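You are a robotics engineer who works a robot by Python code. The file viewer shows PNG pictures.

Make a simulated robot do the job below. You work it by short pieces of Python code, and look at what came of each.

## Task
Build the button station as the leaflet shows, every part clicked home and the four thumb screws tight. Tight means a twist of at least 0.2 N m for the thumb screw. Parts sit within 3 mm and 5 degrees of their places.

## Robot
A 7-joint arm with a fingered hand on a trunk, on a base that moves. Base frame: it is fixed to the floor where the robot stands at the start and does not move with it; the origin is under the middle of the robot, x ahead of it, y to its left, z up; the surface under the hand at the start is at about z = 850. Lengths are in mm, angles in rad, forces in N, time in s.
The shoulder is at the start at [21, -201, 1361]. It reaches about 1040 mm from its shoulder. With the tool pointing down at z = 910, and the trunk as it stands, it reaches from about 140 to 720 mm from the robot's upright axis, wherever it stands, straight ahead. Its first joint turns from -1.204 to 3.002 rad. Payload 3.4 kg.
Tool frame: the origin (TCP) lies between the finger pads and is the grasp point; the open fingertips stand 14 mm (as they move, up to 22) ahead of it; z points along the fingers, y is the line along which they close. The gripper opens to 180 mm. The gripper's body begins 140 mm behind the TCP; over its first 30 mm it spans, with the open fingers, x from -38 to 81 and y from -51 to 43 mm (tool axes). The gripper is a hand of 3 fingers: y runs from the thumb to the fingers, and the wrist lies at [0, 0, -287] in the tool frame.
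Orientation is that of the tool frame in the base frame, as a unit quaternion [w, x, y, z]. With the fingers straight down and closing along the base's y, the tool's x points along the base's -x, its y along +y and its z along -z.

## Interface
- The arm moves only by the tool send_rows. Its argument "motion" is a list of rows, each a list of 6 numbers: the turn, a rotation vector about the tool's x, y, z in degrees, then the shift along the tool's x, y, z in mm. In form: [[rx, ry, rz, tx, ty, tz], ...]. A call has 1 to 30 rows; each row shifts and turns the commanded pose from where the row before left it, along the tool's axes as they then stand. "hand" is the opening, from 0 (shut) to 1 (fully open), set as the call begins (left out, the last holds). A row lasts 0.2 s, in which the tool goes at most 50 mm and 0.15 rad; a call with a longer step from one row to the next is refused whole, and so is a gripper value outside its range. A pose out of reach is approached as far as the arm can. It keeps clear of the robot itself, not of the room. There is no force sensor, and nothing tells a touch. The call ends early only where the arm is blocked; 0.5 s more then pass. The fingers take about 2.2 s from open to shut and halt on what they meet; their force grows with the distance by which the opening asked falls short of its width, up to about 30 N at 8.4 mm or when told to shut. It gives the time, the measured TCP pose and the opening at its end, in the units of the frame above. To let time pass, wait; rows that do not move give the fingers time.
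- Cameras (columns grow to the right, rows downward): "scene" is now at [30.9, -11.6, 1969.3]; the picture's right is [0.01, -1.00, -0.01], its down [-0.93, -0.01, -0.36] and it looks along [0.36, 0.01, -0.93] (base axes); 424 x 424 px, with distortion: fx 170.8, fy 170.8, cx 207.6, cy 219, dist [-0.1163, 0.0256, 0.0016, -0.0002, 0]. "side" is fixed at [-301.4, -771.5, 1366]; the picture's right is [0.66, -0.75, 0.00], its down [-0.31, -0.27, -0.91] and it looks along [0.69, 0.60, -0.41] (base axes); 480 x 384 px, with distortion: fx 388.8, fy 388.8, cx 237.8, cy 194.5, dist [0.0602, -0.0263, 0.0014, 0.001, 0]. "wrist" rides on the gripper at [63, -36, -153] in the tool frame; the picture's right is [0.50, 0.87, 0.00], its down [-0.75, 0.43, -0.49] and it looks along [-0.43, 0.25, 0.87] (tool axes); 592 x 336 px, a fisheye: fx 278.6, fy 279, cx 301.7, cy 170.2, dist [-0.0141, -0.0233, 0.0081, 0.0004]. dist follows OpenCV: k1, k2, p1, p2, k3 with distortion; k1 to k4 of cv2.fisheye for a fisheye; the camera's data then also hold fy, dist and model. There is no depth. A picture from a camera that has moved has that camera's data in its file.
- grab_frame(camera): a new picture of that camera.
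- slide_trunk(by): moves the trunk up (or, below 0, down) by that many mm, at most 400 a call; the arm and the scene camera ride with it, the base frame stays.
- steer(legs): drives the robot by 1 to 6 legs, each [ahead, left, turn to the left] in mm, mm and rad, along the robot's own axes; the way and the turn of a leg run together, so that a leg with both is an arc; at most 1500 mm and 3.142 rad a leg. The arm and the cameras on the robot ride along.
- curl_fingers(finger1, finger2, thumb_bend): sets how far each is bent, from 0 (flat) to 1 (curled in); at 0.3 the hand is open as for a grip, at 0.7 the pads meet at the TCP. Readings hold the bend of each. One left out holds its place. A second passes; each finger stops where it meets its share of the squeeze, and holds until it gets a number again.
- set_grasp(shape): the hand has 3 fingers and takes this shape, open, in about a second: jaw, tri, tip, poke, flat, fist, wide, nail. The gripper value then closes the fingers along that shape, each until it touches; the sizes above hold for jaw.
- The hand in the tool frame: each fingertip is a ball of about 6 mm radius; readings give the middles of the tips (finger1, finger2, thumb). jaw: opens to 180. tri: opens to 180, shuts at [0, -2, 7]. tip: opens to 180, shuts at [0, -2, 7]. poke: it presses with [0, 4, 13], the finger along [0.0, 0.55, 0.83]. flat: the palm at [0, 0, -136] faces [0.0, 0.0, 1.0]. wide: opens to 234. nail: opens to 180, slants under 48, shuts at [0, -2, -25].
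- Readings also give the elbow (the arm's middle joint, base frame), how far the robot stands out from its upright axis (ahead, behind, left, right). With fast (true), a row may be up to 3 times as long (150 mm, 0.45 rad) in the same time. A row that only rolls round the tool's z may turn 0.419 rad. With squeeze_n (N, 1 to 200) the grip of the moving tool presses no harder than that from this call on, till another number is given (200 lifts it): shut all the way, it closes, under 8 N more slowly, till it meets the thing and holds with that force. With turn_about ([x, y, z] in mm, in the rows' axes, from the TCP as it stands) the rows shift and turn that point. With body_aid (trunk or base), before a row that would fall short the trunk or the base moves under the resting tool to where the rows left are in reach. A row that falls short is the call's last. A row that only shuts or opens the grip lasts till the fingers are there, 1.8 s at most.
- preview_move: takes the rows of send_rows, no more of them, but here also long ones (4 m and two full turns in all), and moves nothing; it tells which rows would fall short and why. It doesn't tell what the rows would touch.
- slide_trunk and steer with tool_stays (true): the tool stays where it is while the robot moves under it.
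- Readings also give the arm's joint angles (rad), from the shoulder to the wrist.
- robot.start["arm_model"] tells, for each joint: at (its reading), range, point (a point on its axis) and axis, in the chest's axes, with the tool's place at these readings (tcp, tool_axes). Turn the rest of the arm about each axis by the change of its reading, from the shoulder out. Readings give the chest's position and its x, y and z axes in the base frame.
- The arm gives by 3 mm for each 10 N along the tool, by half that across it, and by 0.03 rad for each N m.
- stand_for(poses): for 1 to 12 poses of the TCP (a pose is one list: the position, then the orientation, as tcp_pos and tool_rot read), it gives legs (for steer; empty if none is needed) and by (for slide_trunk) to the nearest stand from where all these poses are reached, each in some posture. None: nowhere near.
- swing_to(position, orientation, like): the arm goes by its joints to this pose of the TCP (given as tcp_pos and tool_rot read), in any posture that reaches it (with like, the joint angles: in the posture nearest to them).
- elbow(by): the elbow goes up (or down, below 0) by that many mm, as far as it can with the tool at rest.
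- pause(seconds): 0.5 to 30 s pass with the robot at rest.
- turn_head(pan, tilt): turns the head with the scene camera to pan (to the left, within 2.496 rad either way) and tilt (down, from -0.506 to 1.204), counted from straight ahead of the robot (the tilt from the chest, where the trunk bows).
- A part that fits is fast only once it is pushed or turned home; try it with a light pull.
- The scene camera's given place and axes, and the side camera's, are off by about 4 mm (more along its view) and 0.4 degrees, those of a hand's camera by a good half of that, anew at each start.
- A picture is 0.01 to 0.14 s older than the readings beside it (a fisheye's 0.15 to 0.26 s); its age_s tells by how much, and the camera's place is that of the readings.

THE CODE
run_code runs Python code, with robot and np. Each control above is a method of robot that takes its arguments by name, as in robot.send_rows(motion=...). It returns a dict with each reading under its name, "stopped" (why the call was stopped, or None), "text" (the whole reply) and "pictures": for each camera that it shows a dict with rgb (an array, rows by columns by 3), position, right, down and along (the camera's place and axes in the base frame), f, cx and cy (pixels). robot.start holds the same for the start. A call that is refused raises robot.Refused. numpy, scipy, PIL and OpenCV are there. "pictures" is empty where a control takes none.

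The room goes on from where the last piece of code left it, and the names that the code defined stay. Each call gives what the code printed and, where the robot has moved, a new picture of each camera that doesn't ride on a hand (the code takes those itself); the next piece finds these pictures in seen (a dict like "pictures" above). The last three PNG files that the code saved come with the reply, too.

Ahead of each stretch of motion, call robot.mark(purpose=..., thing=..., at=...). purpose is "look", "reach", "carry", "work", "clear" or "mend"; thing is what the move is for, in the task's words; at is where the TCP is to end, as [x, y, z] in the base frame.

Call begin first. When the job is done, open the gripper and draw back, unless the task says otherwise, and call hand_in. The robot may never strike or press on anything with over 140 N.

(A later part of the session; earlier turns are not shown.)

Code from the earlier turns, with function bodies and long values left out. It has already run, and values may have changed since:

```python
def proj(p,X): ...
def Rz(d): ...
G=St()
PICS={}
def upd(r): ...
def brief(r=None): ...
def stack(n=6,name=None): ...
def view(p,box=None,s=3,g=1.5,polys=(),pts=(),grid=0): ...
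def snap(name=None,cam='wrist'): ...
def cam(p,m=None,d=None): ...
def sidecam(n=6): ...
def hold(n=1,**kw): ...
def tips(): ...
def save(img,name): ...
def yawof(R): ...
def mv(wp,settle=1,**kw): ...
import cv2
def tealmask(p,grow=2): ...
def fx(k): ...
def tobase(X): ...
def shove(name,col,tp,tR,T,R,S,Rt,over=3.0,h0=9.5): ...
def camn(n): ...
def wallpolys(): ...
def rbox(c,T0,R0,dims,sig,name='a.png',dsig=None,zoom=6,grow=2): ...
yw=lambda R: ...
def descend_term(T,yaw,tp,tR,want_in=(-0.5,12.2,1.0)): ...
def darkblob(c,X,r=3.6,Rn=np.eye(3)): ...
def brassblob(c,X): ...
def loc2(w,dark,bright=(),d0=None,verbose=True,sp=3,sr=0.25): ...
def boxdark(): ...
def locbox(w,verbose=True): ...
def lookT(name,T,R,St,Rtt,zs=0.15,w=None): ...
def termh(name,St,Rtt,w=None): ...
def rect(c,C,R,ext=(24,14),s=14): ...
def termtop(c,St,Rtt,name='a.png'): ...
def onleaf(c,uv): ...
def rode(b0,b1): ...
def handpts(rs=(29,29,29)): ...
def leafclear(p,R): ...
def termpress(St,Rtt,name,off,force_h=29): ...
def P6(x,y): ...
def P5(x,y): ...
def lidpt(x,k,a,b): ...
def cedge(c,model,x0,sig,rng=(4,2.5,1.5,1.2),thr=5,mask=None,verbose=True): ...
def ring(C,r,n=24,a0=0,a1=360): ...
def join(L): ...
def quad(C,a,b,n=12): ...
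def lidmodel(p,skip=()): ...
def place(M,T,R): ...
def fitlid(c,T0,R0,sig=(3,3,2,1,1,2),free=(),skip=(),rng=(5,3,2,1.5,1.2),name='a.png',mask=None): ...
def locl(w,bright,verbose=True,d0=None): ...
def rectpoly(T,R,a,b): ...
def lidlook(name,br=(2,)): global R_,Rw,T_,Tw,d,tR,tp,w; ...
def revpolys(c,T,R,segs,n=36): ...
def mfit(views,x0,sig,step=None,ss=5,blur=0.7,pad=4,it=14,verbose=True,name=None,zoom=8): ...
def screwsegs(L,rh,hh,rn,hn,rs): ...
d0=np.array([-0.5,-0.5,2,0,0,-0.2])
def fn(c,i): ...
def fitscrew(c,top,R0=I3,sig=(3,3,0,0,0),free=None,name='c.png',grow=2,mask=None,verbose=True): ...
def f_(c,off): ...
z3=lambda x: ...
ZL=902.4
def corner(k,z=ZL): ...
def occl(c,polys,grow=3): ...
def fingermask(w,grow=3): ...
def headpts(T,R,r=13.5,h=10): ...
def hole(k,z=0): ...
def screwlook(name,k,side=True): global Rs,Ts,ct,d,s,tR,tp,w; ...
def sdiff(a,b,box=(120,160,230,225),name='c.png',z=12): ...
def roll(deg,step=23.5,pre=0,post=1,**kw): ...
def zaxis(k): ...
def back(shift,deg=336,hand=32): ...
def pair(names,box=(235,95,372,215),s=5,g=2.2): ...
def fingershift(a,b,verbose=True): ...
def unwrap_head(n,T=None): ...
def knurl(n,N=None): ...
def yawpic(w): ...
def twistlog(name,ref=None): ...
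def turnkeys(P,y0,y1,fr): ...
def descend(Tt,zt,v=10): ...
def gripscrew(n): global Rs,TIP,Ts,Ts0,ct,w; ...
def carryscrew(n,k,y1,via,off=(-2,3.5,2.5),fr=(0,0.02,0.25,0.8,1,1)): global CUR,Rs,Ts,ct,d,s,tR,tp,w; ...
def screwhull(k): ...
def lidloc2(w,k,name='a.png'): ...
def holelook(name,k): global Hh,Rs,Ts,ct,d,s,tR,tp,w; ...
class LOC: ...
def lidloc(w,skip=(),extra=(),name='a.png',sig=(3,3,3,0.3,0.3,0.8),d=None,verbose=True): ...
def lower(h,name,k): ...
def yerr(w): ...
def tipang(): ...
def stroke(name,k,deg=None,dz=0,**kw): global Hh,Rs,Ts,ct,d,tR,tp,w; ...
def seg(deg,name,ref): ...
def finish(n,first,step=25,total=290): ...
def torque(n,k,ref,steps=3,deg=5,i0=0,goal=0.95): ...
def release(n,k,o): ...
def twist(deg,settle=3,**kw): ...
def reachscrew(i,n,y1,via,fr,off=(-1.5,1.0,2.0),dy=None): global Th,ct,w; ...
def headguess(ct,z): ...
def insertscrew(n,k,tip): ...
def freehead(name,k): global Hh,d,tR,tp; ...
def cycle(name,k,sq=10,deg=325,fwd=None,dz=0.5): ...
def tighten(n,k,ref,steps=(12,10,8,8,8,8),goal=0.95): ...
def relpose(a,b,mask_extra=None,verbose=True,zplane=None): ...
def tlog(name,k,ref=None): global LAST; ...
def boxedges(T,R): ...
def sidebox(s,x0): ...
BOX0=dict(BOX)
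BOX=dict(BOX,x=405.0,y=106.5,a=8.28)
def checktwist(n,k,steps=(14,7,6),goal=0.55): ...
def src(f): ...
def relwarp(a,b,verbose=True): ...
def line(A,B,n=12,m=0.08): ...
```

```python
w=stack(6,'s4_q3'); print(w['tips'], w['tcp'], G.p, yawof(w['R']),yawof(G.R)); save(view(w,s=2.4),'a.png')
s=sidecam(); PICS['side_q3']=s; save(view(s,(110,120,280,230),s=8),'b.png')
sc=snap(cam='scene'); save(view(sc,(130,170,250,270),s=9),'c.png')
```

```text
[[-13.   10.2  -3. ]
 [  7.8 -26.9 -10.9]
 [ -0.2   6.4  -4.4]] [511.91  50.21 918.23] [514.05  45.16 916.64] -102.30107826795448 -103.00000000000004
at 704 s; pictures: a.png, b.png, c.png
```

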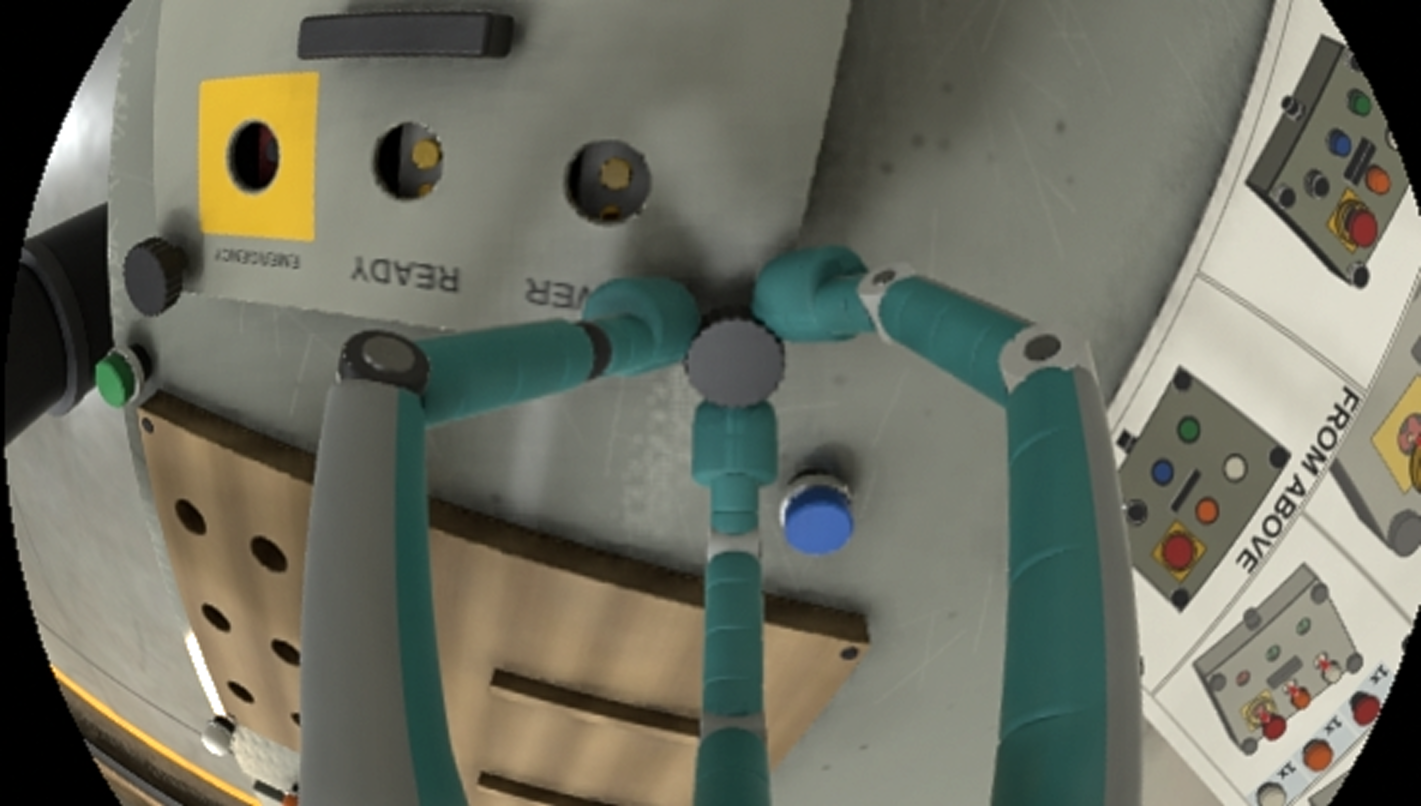

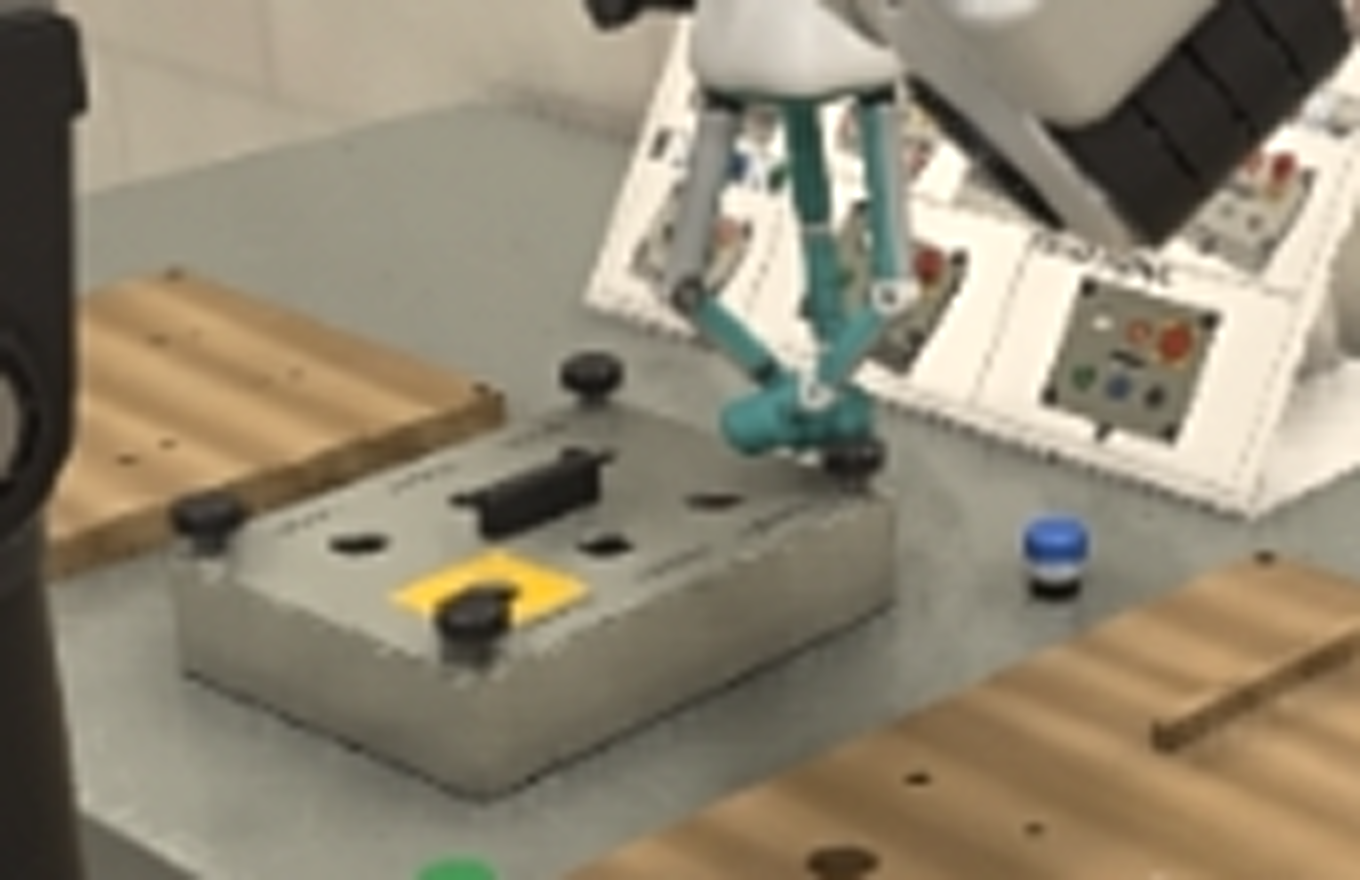

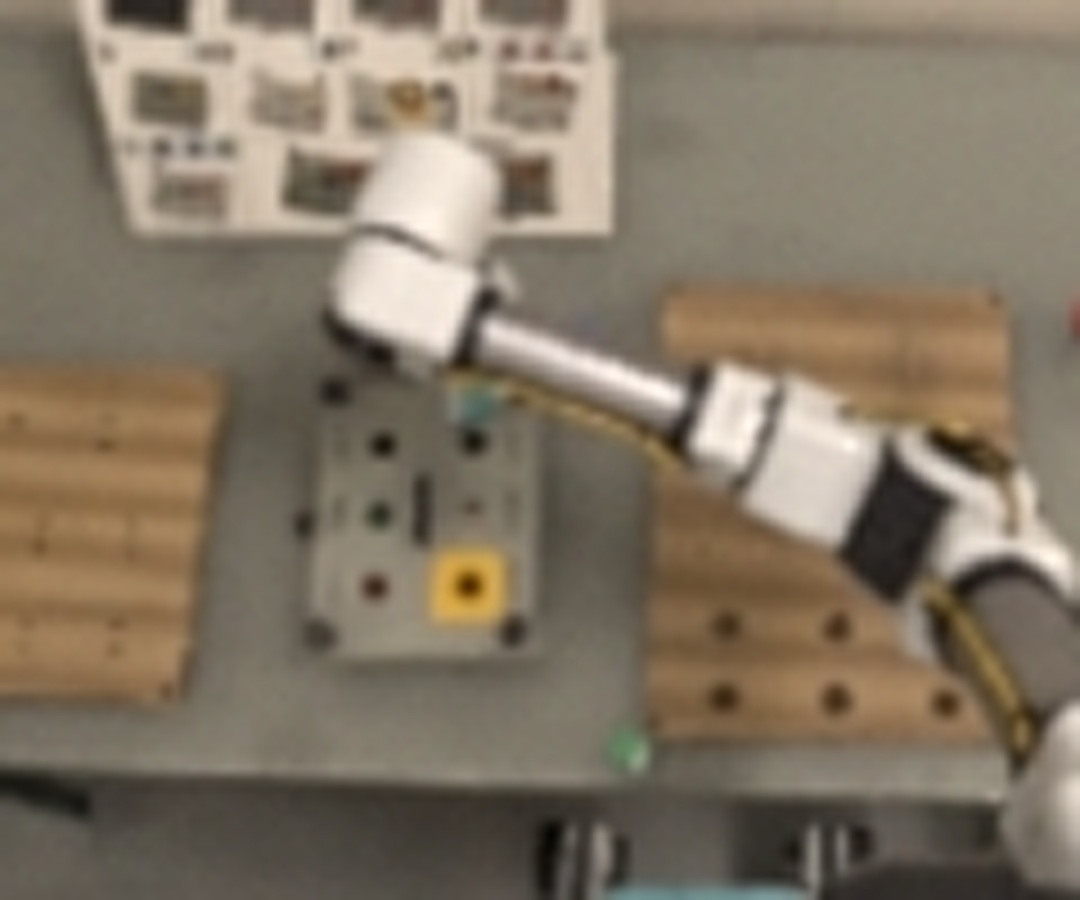

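```python
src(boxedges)
best=[]
for a in (-6,-3,0,3):
    for dy in (-10,0,10):
        x,E=cedge(s,lambda x:boxedges(np.r_[x[:2],ZL],Rz(x[2])),[405,106+dy,a],[8,8,3],rng=(3,2.5,1.5,1.2),mask=tealmask(s,2),verbose=False)
        uv=proj(s,boxedges(np.r_[x[:2],ZL],Rz(x[2]))[0]); good=int((np.linalg.norm(E[:,None]-uv[None],axis=2).min(1)<0.4).sum()); best.append((good,x))
        print(good,x.round(1))
xb=max(best,key=lambda b:b[0])[1]
P=boxedges(np.r_[xb[:2],ZL],Rz(xb[2]))[0]
save(view(s,(110,140,260,230),s=9,pts=list(P)),'a.png')
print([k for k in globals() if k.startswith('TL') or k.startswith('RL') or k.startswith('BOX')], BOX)
print(relwarp('s4_q1','s4_q2'), relwarp('s4_q0','s4_q1'))
```

```text
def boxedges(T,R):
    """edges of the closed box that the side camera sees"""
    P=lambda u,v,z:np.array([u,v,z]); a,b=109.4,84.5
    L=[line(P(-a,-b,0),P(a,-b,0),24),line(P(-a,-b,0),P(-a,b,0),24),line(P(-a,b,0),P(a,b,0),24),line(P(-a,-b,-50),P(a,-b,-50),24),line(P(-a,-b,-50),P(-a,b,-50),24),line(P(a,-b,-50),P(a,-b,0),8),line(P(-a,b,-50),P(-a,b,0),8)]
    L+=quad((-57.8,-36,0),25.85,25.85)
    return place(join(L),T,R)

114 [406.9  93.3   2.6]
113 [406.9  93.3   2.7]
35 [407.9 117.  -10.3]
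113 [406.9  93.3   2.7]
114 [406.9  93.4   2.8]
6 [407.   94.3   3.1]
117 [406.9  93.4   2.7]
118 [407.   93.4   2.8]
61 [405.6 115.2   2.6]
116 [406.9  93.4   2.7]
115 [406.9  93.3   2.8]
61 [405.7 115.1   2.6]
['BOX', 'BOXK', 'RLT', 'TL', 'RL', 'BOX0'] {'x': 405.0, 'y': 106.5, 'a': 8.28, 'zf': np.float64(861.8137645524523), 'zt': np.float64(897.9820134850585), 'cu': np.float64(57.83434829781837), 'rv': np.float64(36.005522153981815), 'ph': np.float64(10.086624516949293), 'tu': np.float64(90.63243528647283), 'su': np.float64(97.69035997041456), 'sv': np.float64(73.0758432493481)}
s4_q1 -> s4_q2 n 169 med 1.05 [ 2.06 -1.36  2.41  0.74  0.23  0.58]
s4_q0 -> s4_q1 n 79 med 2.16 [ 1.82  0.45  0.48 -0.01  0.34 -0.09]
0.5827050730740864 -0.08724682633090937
at 704 s; pictures: a.png
```

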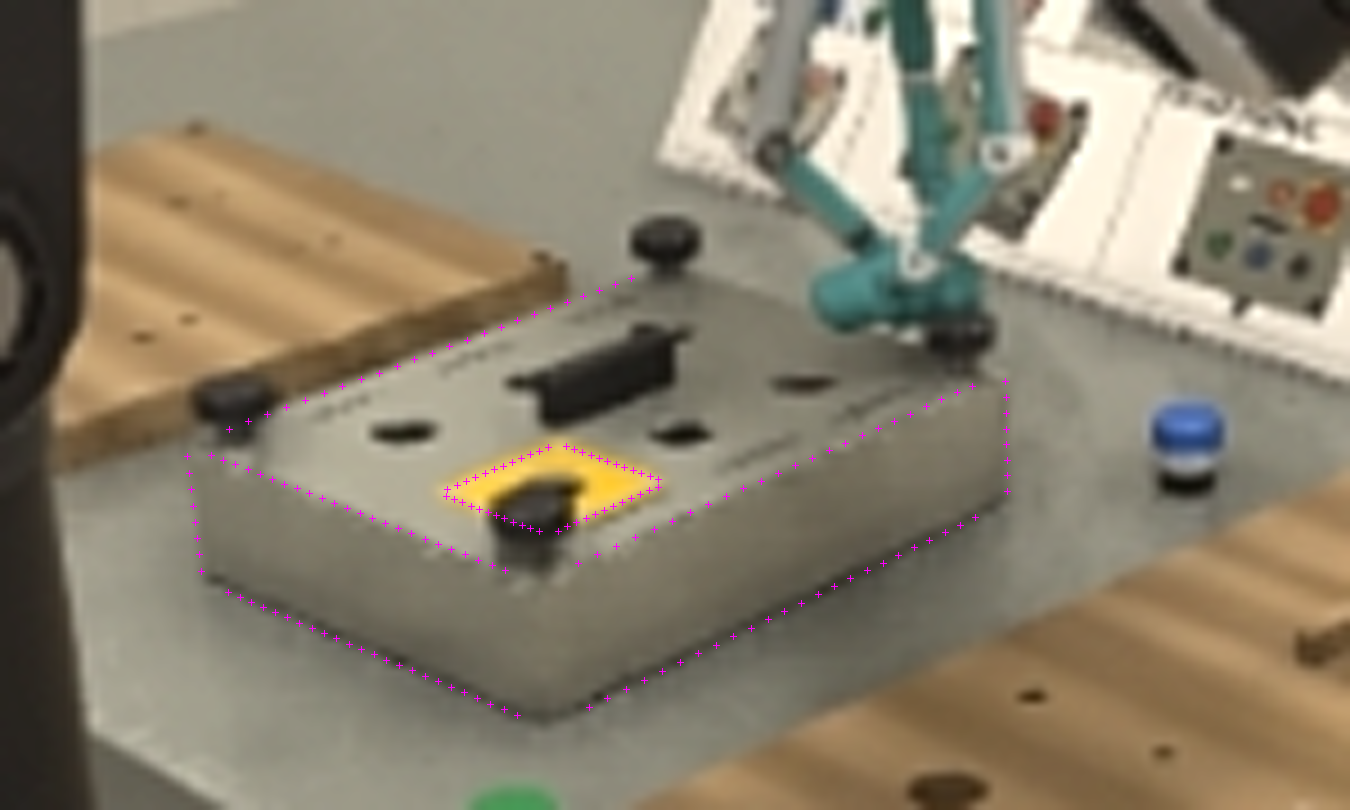

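```python
print(BOX0)
robot.mark(purpose='mend',thing='thumb screw',at=[514,45,917])
r=robot.pause(seconds=0.5); upd(r); brief(); tips()
w=stack(6,'s4_q4'); save(view(w,s=2.4),'a.png')
relpose('s4_q3','s4_q4'); relwarp('s4_q3','s4_q4')
s=sidecam(); print(sidebox(s,[406.9,93.4,2.7]))
```

```text
{'x': np.float64(399.9712729861709), 'y': np.float64(99.21393027259543), 'a': np.float64(4.050101211693363), 'zf': np.float64(861.8137645524523), 'zt': np.float64(897.9820134850585), 'cu': np.float64(57.83434829781837), 'rv': np.float64(36.005522153981815), 'ph': np.float64(10.086624516949293), 'tu': np.float64(90.63243528647283), 'su': np.float64(97.69035997041456), 'sv': np.float64(73.0758432493481)}
t 705.0 stop None tcp [511.   42.8 923.7] err [-3.05 -2.36  7.06] rot err deg [-0.07  0.09  0.18] w 4.7 q [ 0.81 -0.09 -1.23  1.39  0.74 -1.76  1.48]
t 705.0 w 4.7 tips [[-12.5, 2.0, -1.9], [-7.5, -11.9, 2.2], [0.1, -0.6, 3.5]]
s4_q3 -> s4_q4 lid 64 [ 2.5  25.48 -0.11  0.56  0.02  5.34] sd yaw 0.071
s4_q3 -> s4_q4 fixed 76 [ 0.31 -0.56  0.96 -0.25 -0.03 -0.78] sd yaw 0.008
s4_q3 -> s4_q4 n 162 med 0.18 [ 1.77  6.65 -4.94 -0.24 -0.09 -0.75]
cedge [407.29  87.94   0.56] sd [0.27 0.44 0.34] n 156 / 184 med 0.28
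[407.29  87.94   0.56]
at 705 s; pictures: scene, side, a.png
```

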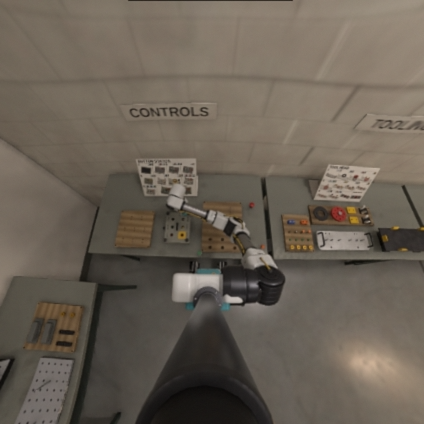

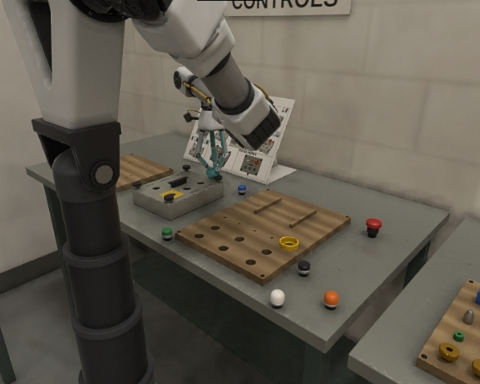

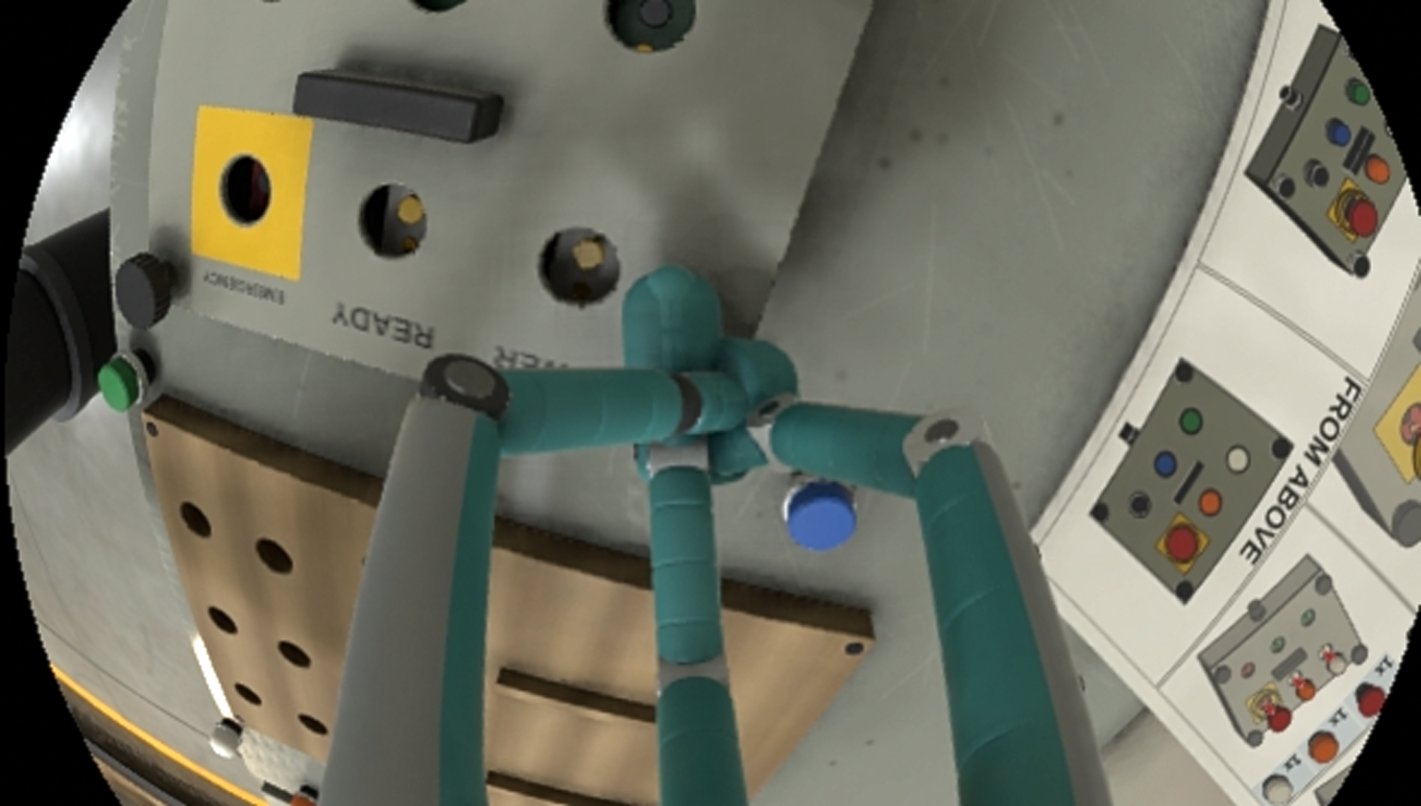

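```python
robot.mark(purpose='clear',thing='thumb screw',at=[514,45,962])
mv([(G.p+[0,0,h],G.R.copy()) for h in (8,20,34,45)],settle=0); tips()
s=sidecam(); xb=sidebox(s,[407.3,87.9,0.6]); save(view(s,(110,120,280,230),s=8),'b.png')
w=stack(4,'s4_up'); save(view(w,s=2.4),'a.png')
```

```text
t 706.9 stop None tcp [512.3  46.3 964.1] err [-1.75  1.14  2.46] rot err deg [0.11 0.23 0.25] w 7.9 q [ 0.85 -0.09 -1.19  1.46  0.78 -1.83  1.52]
t 706.9 w 7.9 tips [[9.5, 5.3, 8.1], [-8.9, 5.6, 7.1], [0.1, -9.9, 6.4]]
cedge [407.49  88.54   0.76] sd [0.28 0.43 0.35] n 155 / 184 med 0.27
at 707 s; pictures: scene, side, b.png, a.png
```

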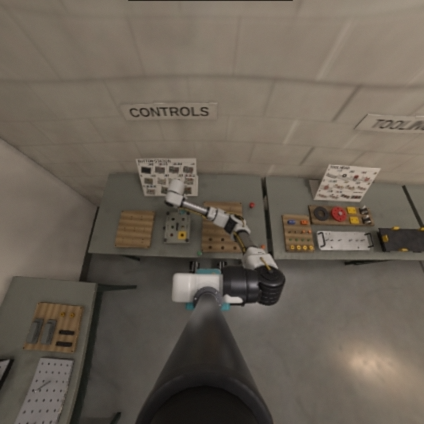

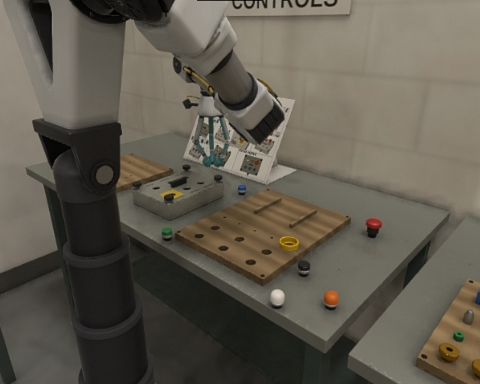

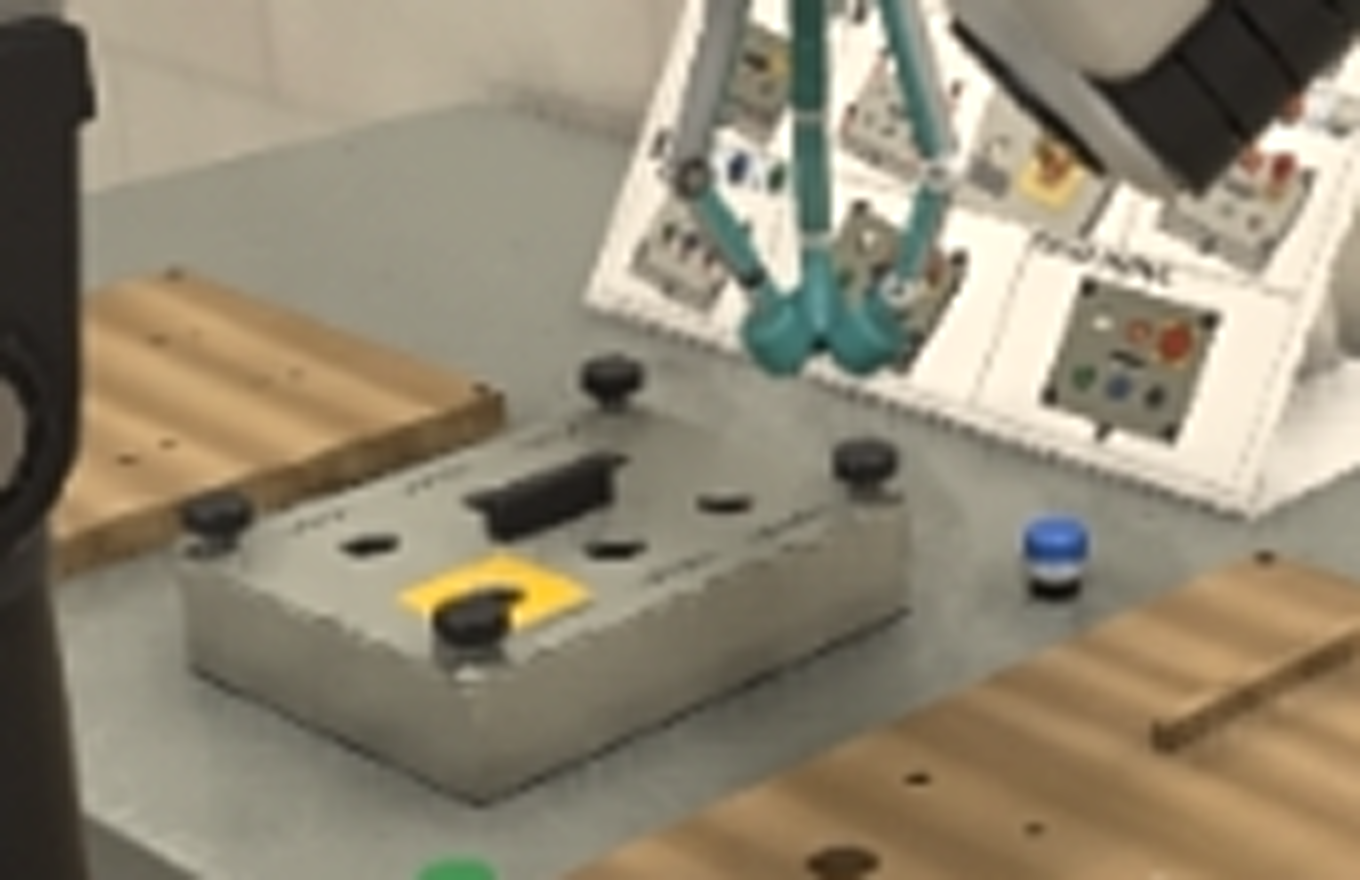

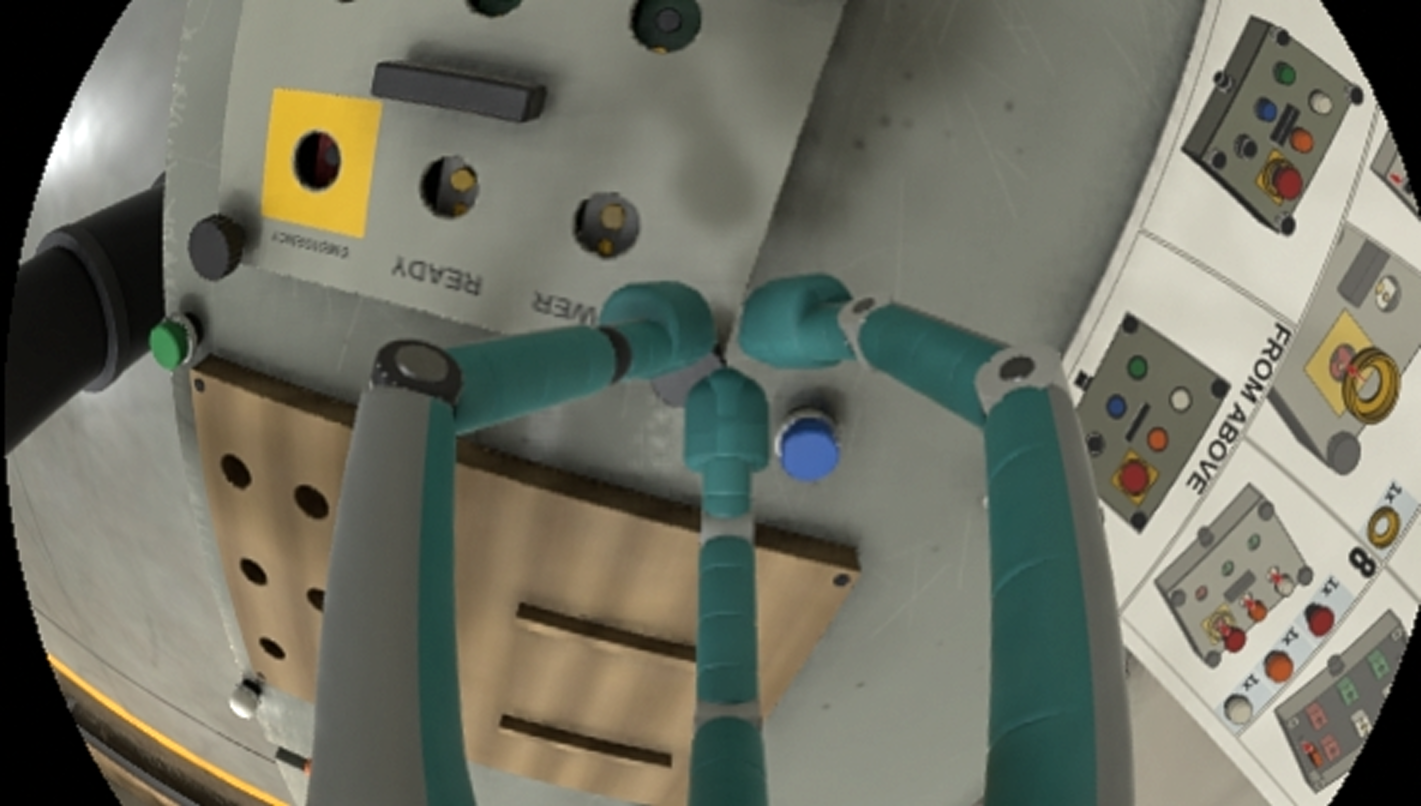

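```python
TL=np.array([407.5,88.4,902.4]); RL=Rz(0.7); BOX.update(x=407.5,y=88.4,a=0.7)
LOC.off=np.array([-2.3,1.5,2.5]); LOC.rot=np.array([0.1,0,0.5])
s=sidecam(16); PICS['side_parts']=s
PART=dict(collar=(392,-335,880),estop=(597,-448,880),black=(332,-408,868),white=(217,-425,868),orange=(284,-503,868),green=(239,-62,868),blue=(573,-22,868))
def crop(c,X,r=16,z=14,g=1.5,polys=()):
    u=proj(c,X)[0]; x0,y0=int(round(u[0]))-r,int(round(u[1]))-r
    im=view(c,(x0,y0,x0+2*r,y0+2*r),s=z,g=g,polys=polys); out=np.zeros((2*r*z,2*r*z,3),np.uint8); out[:im.shape[0],:im.shape[1]]=im; return out
ims=[crop(s,np.array(PART[k],float),14,13) for k in PART]; ims.append(ims[0]*0)
save(np.vstack([np.hstack(ims[:4]),np.hstack(ims[4:])]),'a.png')
# nearest unobstructed wrist views of each part
for k,X in PART.items():
    L=[]
    for n,p in PICS.items():
        if 'tcp' not in p: continue
        c=cam(p,None,d0); v=np.array(X)-c['position']; u=proj(c,X)[0]
        if not(15<u[0]<577 and 12<u[1]<324 and np.hypot(u[0]-302,u[1]-170)<285): continue
        L.append((round(np.linalg.norm(v)),n,int(u[0]),int(u[1]),round(np.degrees(np.arcsin(-v[2]/np.linalg.norm(v))))))
    print(k,sorted(L)[:12])
save(np.hstack([cv2.rotate(view(PICS['leafA'],(300,45,400,135),s=8),cv2.ROTATE_180),cv2.rotate(view(PICS['leafA'],(205,45,305,135),s=8),cv2.ROTATE_180)]),'b.png')
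save(np.hstack([cv2.rotate(view(PICS['leafB'],(165,10,275,95),s=7),cv2.ROTATE_180),cv2.rotate(view(PICS['leafB'],(272,10,382,95),s=7),cv2.ROTATE_180)]),'c.png')
```

```text
collar [(235, 'lid_grip', 487, 106, 50), (235, 'lid_grip2', 487, 106, 50), (255, 'lid_hover', 471, 92, 54), (267, 'lid_up', 465, 84, 55), (296, 's2_grip', 406, 284, 33), (297, 's2_pre', 406, 283, 33), (308, 's2_hover', 398, 267, 37), (333, 's4_hover', 572, 86, 34), (424, 's3_grip', 558, 235, 22), (424, 's3_pre', 558, 235, 22), (435, 's2_f7', 42, 201, 27), (435, 's3_hover', 552, 224, 25)]
estop [(164, 's4_grip', 376, 24, 75), (164, 's4_pre', 376, 24, 75), (191, 's4_hover', 366, 16, 77), (232, 's3_grip', 451, 196, 44), (233, 's3_pre', 451, 196, 44), (247, 's2_grip', 166, 229, 41), (247, 's2_pre', 166, 229, 41), (249, 's3_hover', 444, 181, 47), (263, 's2_hover', 172, 212, 44), (476, 'way1', 216, 99, 58), (556, 's4_k2', 37, 241, 21), (559, 's4_t1', 561, 247, 21)]
black [(272, 's2_grip', 467, 211, 39), (272, 's2_pre', 467, 211, 39), (285, 's2_hover', 454, 196, 43), (301, 'lid_grip', 548, 77, 39), (301, 'lid_grip2', 548, 77, 39), (319, 'lid_hover', 531, 67, 43), (330, 'lid_up', 524, 59, 45), (501, 'W0', 374, 112, 67), (510, 's2_f8', 71, 254, 24), (524, 's2_c4', 499, 284, 24), (524, 's2_t1_g', 499, 284, 24), (525, 's2_c3', 498, 283, 24)]
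white [(333, 's2_grip', 550, 175, 31), (333, 's2_pre', 550, 175, 31), (343, 's2_hover', 536, 164, 35), (408, 'lid_hover', 573, 114, 32), (417, 'lid_up', 568, 104, 34), (494, 'W0', 402, 54, 69), (518, 's2_f8', 27, 203, 24), (529, 's2_t2_g', 559, 230, 23), (529, 's2_t3_g', 559, 229, 23), (544, 's2_f9', 100, 288, 22), (545, 's2_m0', 106, 294, 22), (551, 's2_f10', 135, 312, 22)]
orange [(256, 's2_grip', 523, 109, 42), (256, 's2_pre', 523, 109, 42), (270, 's2_hover', 505, 99, 46), (471, 'W0', 344, 61, 79), (591, 's2_f8', 39, 243, 21), (616, 's2_c4', 490, 311, 20), (616, 's2_f9', 124, 319, 20), (616, 's2_t1_g', 490, 311, 20), (617, 's2_c3', 489, 310, 20), (619, 's2_c2', 489, 308, 21), (622, 's2_c1', 487, 302, 22), (642, 'p4', 517, 311, 16)]
green [(223, 's2_f3', 410, 38, 68), (224, 's2_f7', 194, 41, 69), (236, 's2_f8', 177, 93, 62), (237, 's2_f2', 427, 91, 62), (251, 's2_f9', 182, 145, 56), (251, 's2_m0', 184, 148, 56), (252, 's2_f1', 423, 141, 56), (255, 's2_f10', 191, 162, 55), (256, 's2_m1', 193, 167, 55), (259, 's2_m2', 197, 173, 54), (259, 's2_t4', 193, 165, 55), (261, 's2_m3', 203, 180, 53)]
blue [(219, 's4_t4_g', 394, 52, 71), (220, 's4_t4_o', 394, 51, 71), (221, 's4_f0', 392, 53, 71), (221, 's4_t2_g', 393, 53, 71), (221, 's4_t2_o', 393, 54, 71), (221, 's4_t5_o', 391, 53, 72), (222, 's4_c5', 391, 53, 71), (222, 's4_t1_g', 391, 53, 71), (222, 't3', 494, 92, 50), (223, 's4_c4', 389, 52, 72), (223, 's4_t3_g', 394, 51, 71), (223, 's4_t3_o', 393, 53, 71)]
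at 707 s; pictures: a.png, b.png, c.png
```

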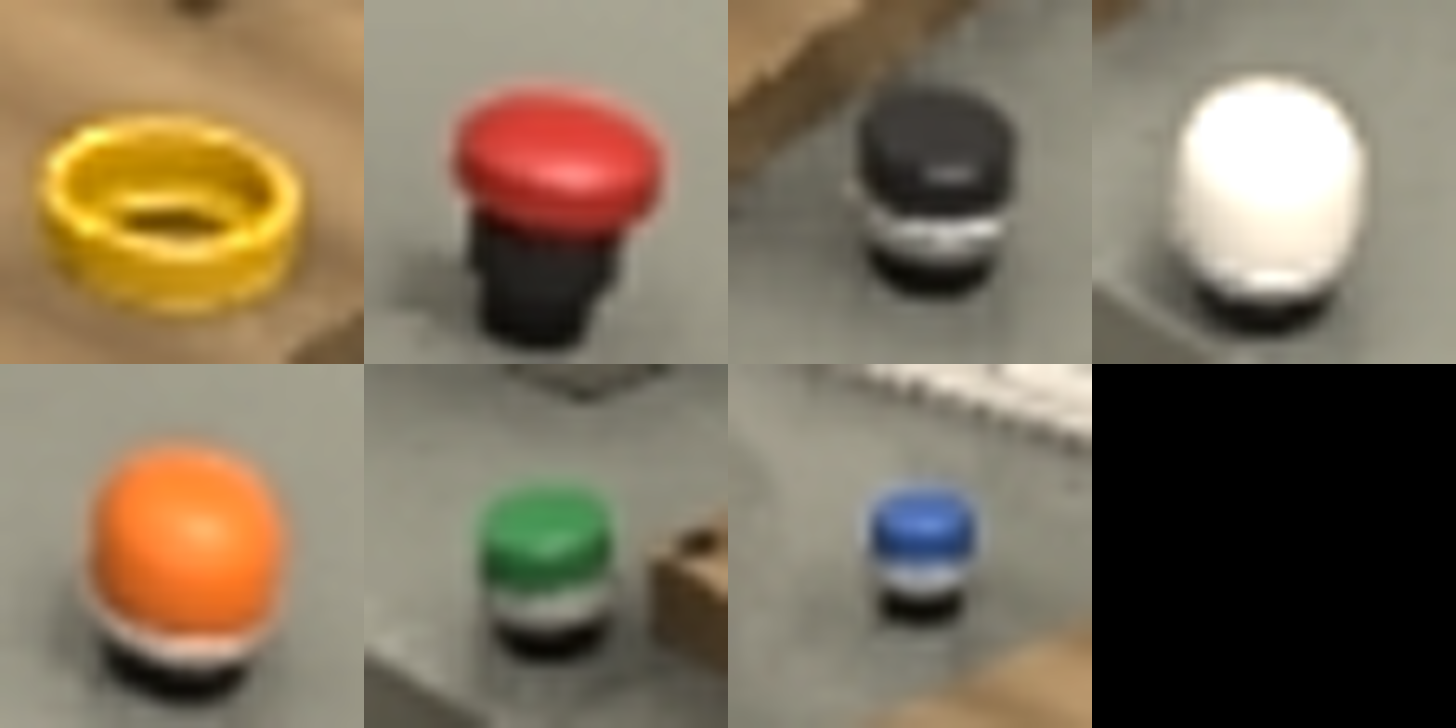

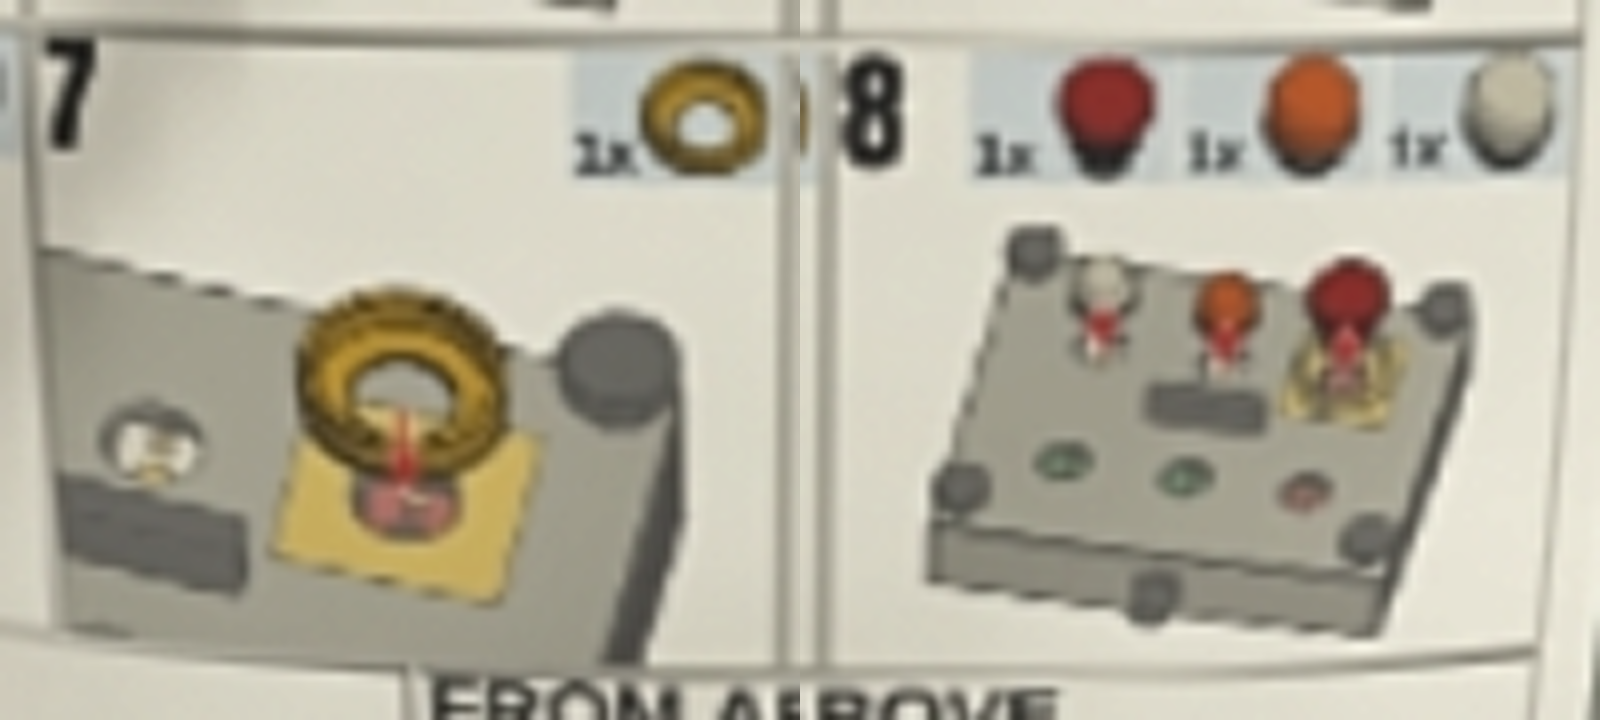

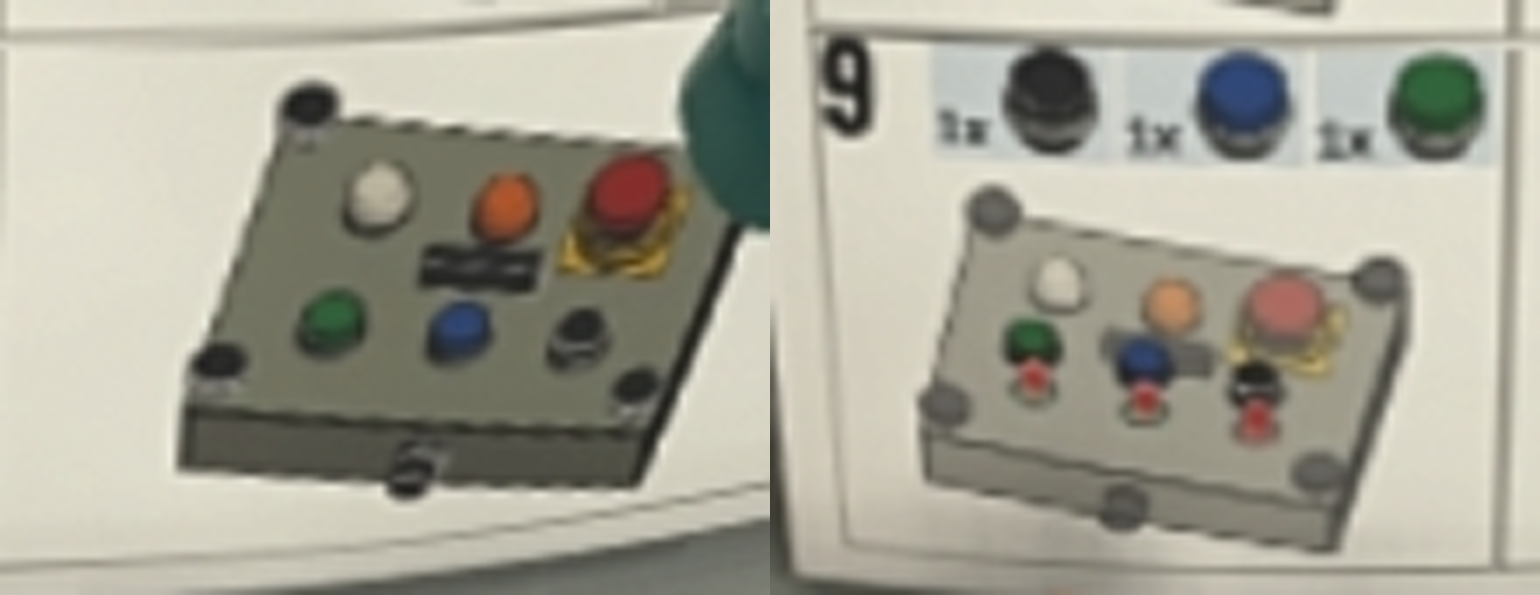

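```python
V={'collar':['lid_grip2','lid_hover','lid_up','s2_grip'],'estop':['s4_grip','s4_hover','s3_grip','s2_grip'],'black':['s2_grip','lid_grip2'],'white':['s2_grip','lid_up'],'orange':['s2_grip','s2_hover'],'green':['s2_f3','s2_f9'],'blue':['s4_t4_g','s4_q2','t3','s4_p1']}
def row(k,r,z): return [crop(cam(PICS[n],None,d0),np.array(PART[k],float),r,z,g=1.7) for n in V[k]]
save(np.vstack([np.hstack(row('collar',38,5)),np.hstack(row('estop',38,5))]),'a.png')
save(np.vstack([np.hstack(row('black',24,8)+row('white',24,8)),np.hstack(row('orange',24,8)+row('green',24,8)),np.hstack(row('blue',24,8))]),'b.png')
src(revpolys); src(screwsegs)
```

```text
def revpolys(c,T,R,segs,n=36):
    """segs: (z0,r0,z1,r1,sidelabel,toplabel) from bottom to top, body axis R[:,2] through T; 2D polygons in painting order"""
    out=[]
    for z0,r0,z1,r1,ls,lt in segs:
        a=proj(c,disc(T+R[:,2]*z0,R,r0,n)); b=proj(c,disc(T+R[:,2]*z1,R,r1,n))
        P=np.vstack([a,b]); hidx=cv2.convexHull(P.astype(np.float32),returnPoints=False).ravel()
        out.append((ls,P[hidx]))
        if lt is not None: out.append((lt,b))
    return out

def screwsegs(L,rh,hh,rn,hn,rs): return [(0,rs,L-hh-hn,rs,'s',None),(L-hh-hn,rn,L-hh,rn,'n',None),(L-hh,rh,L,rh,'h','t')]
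at 707 s; pictures: a.png, b.png
```

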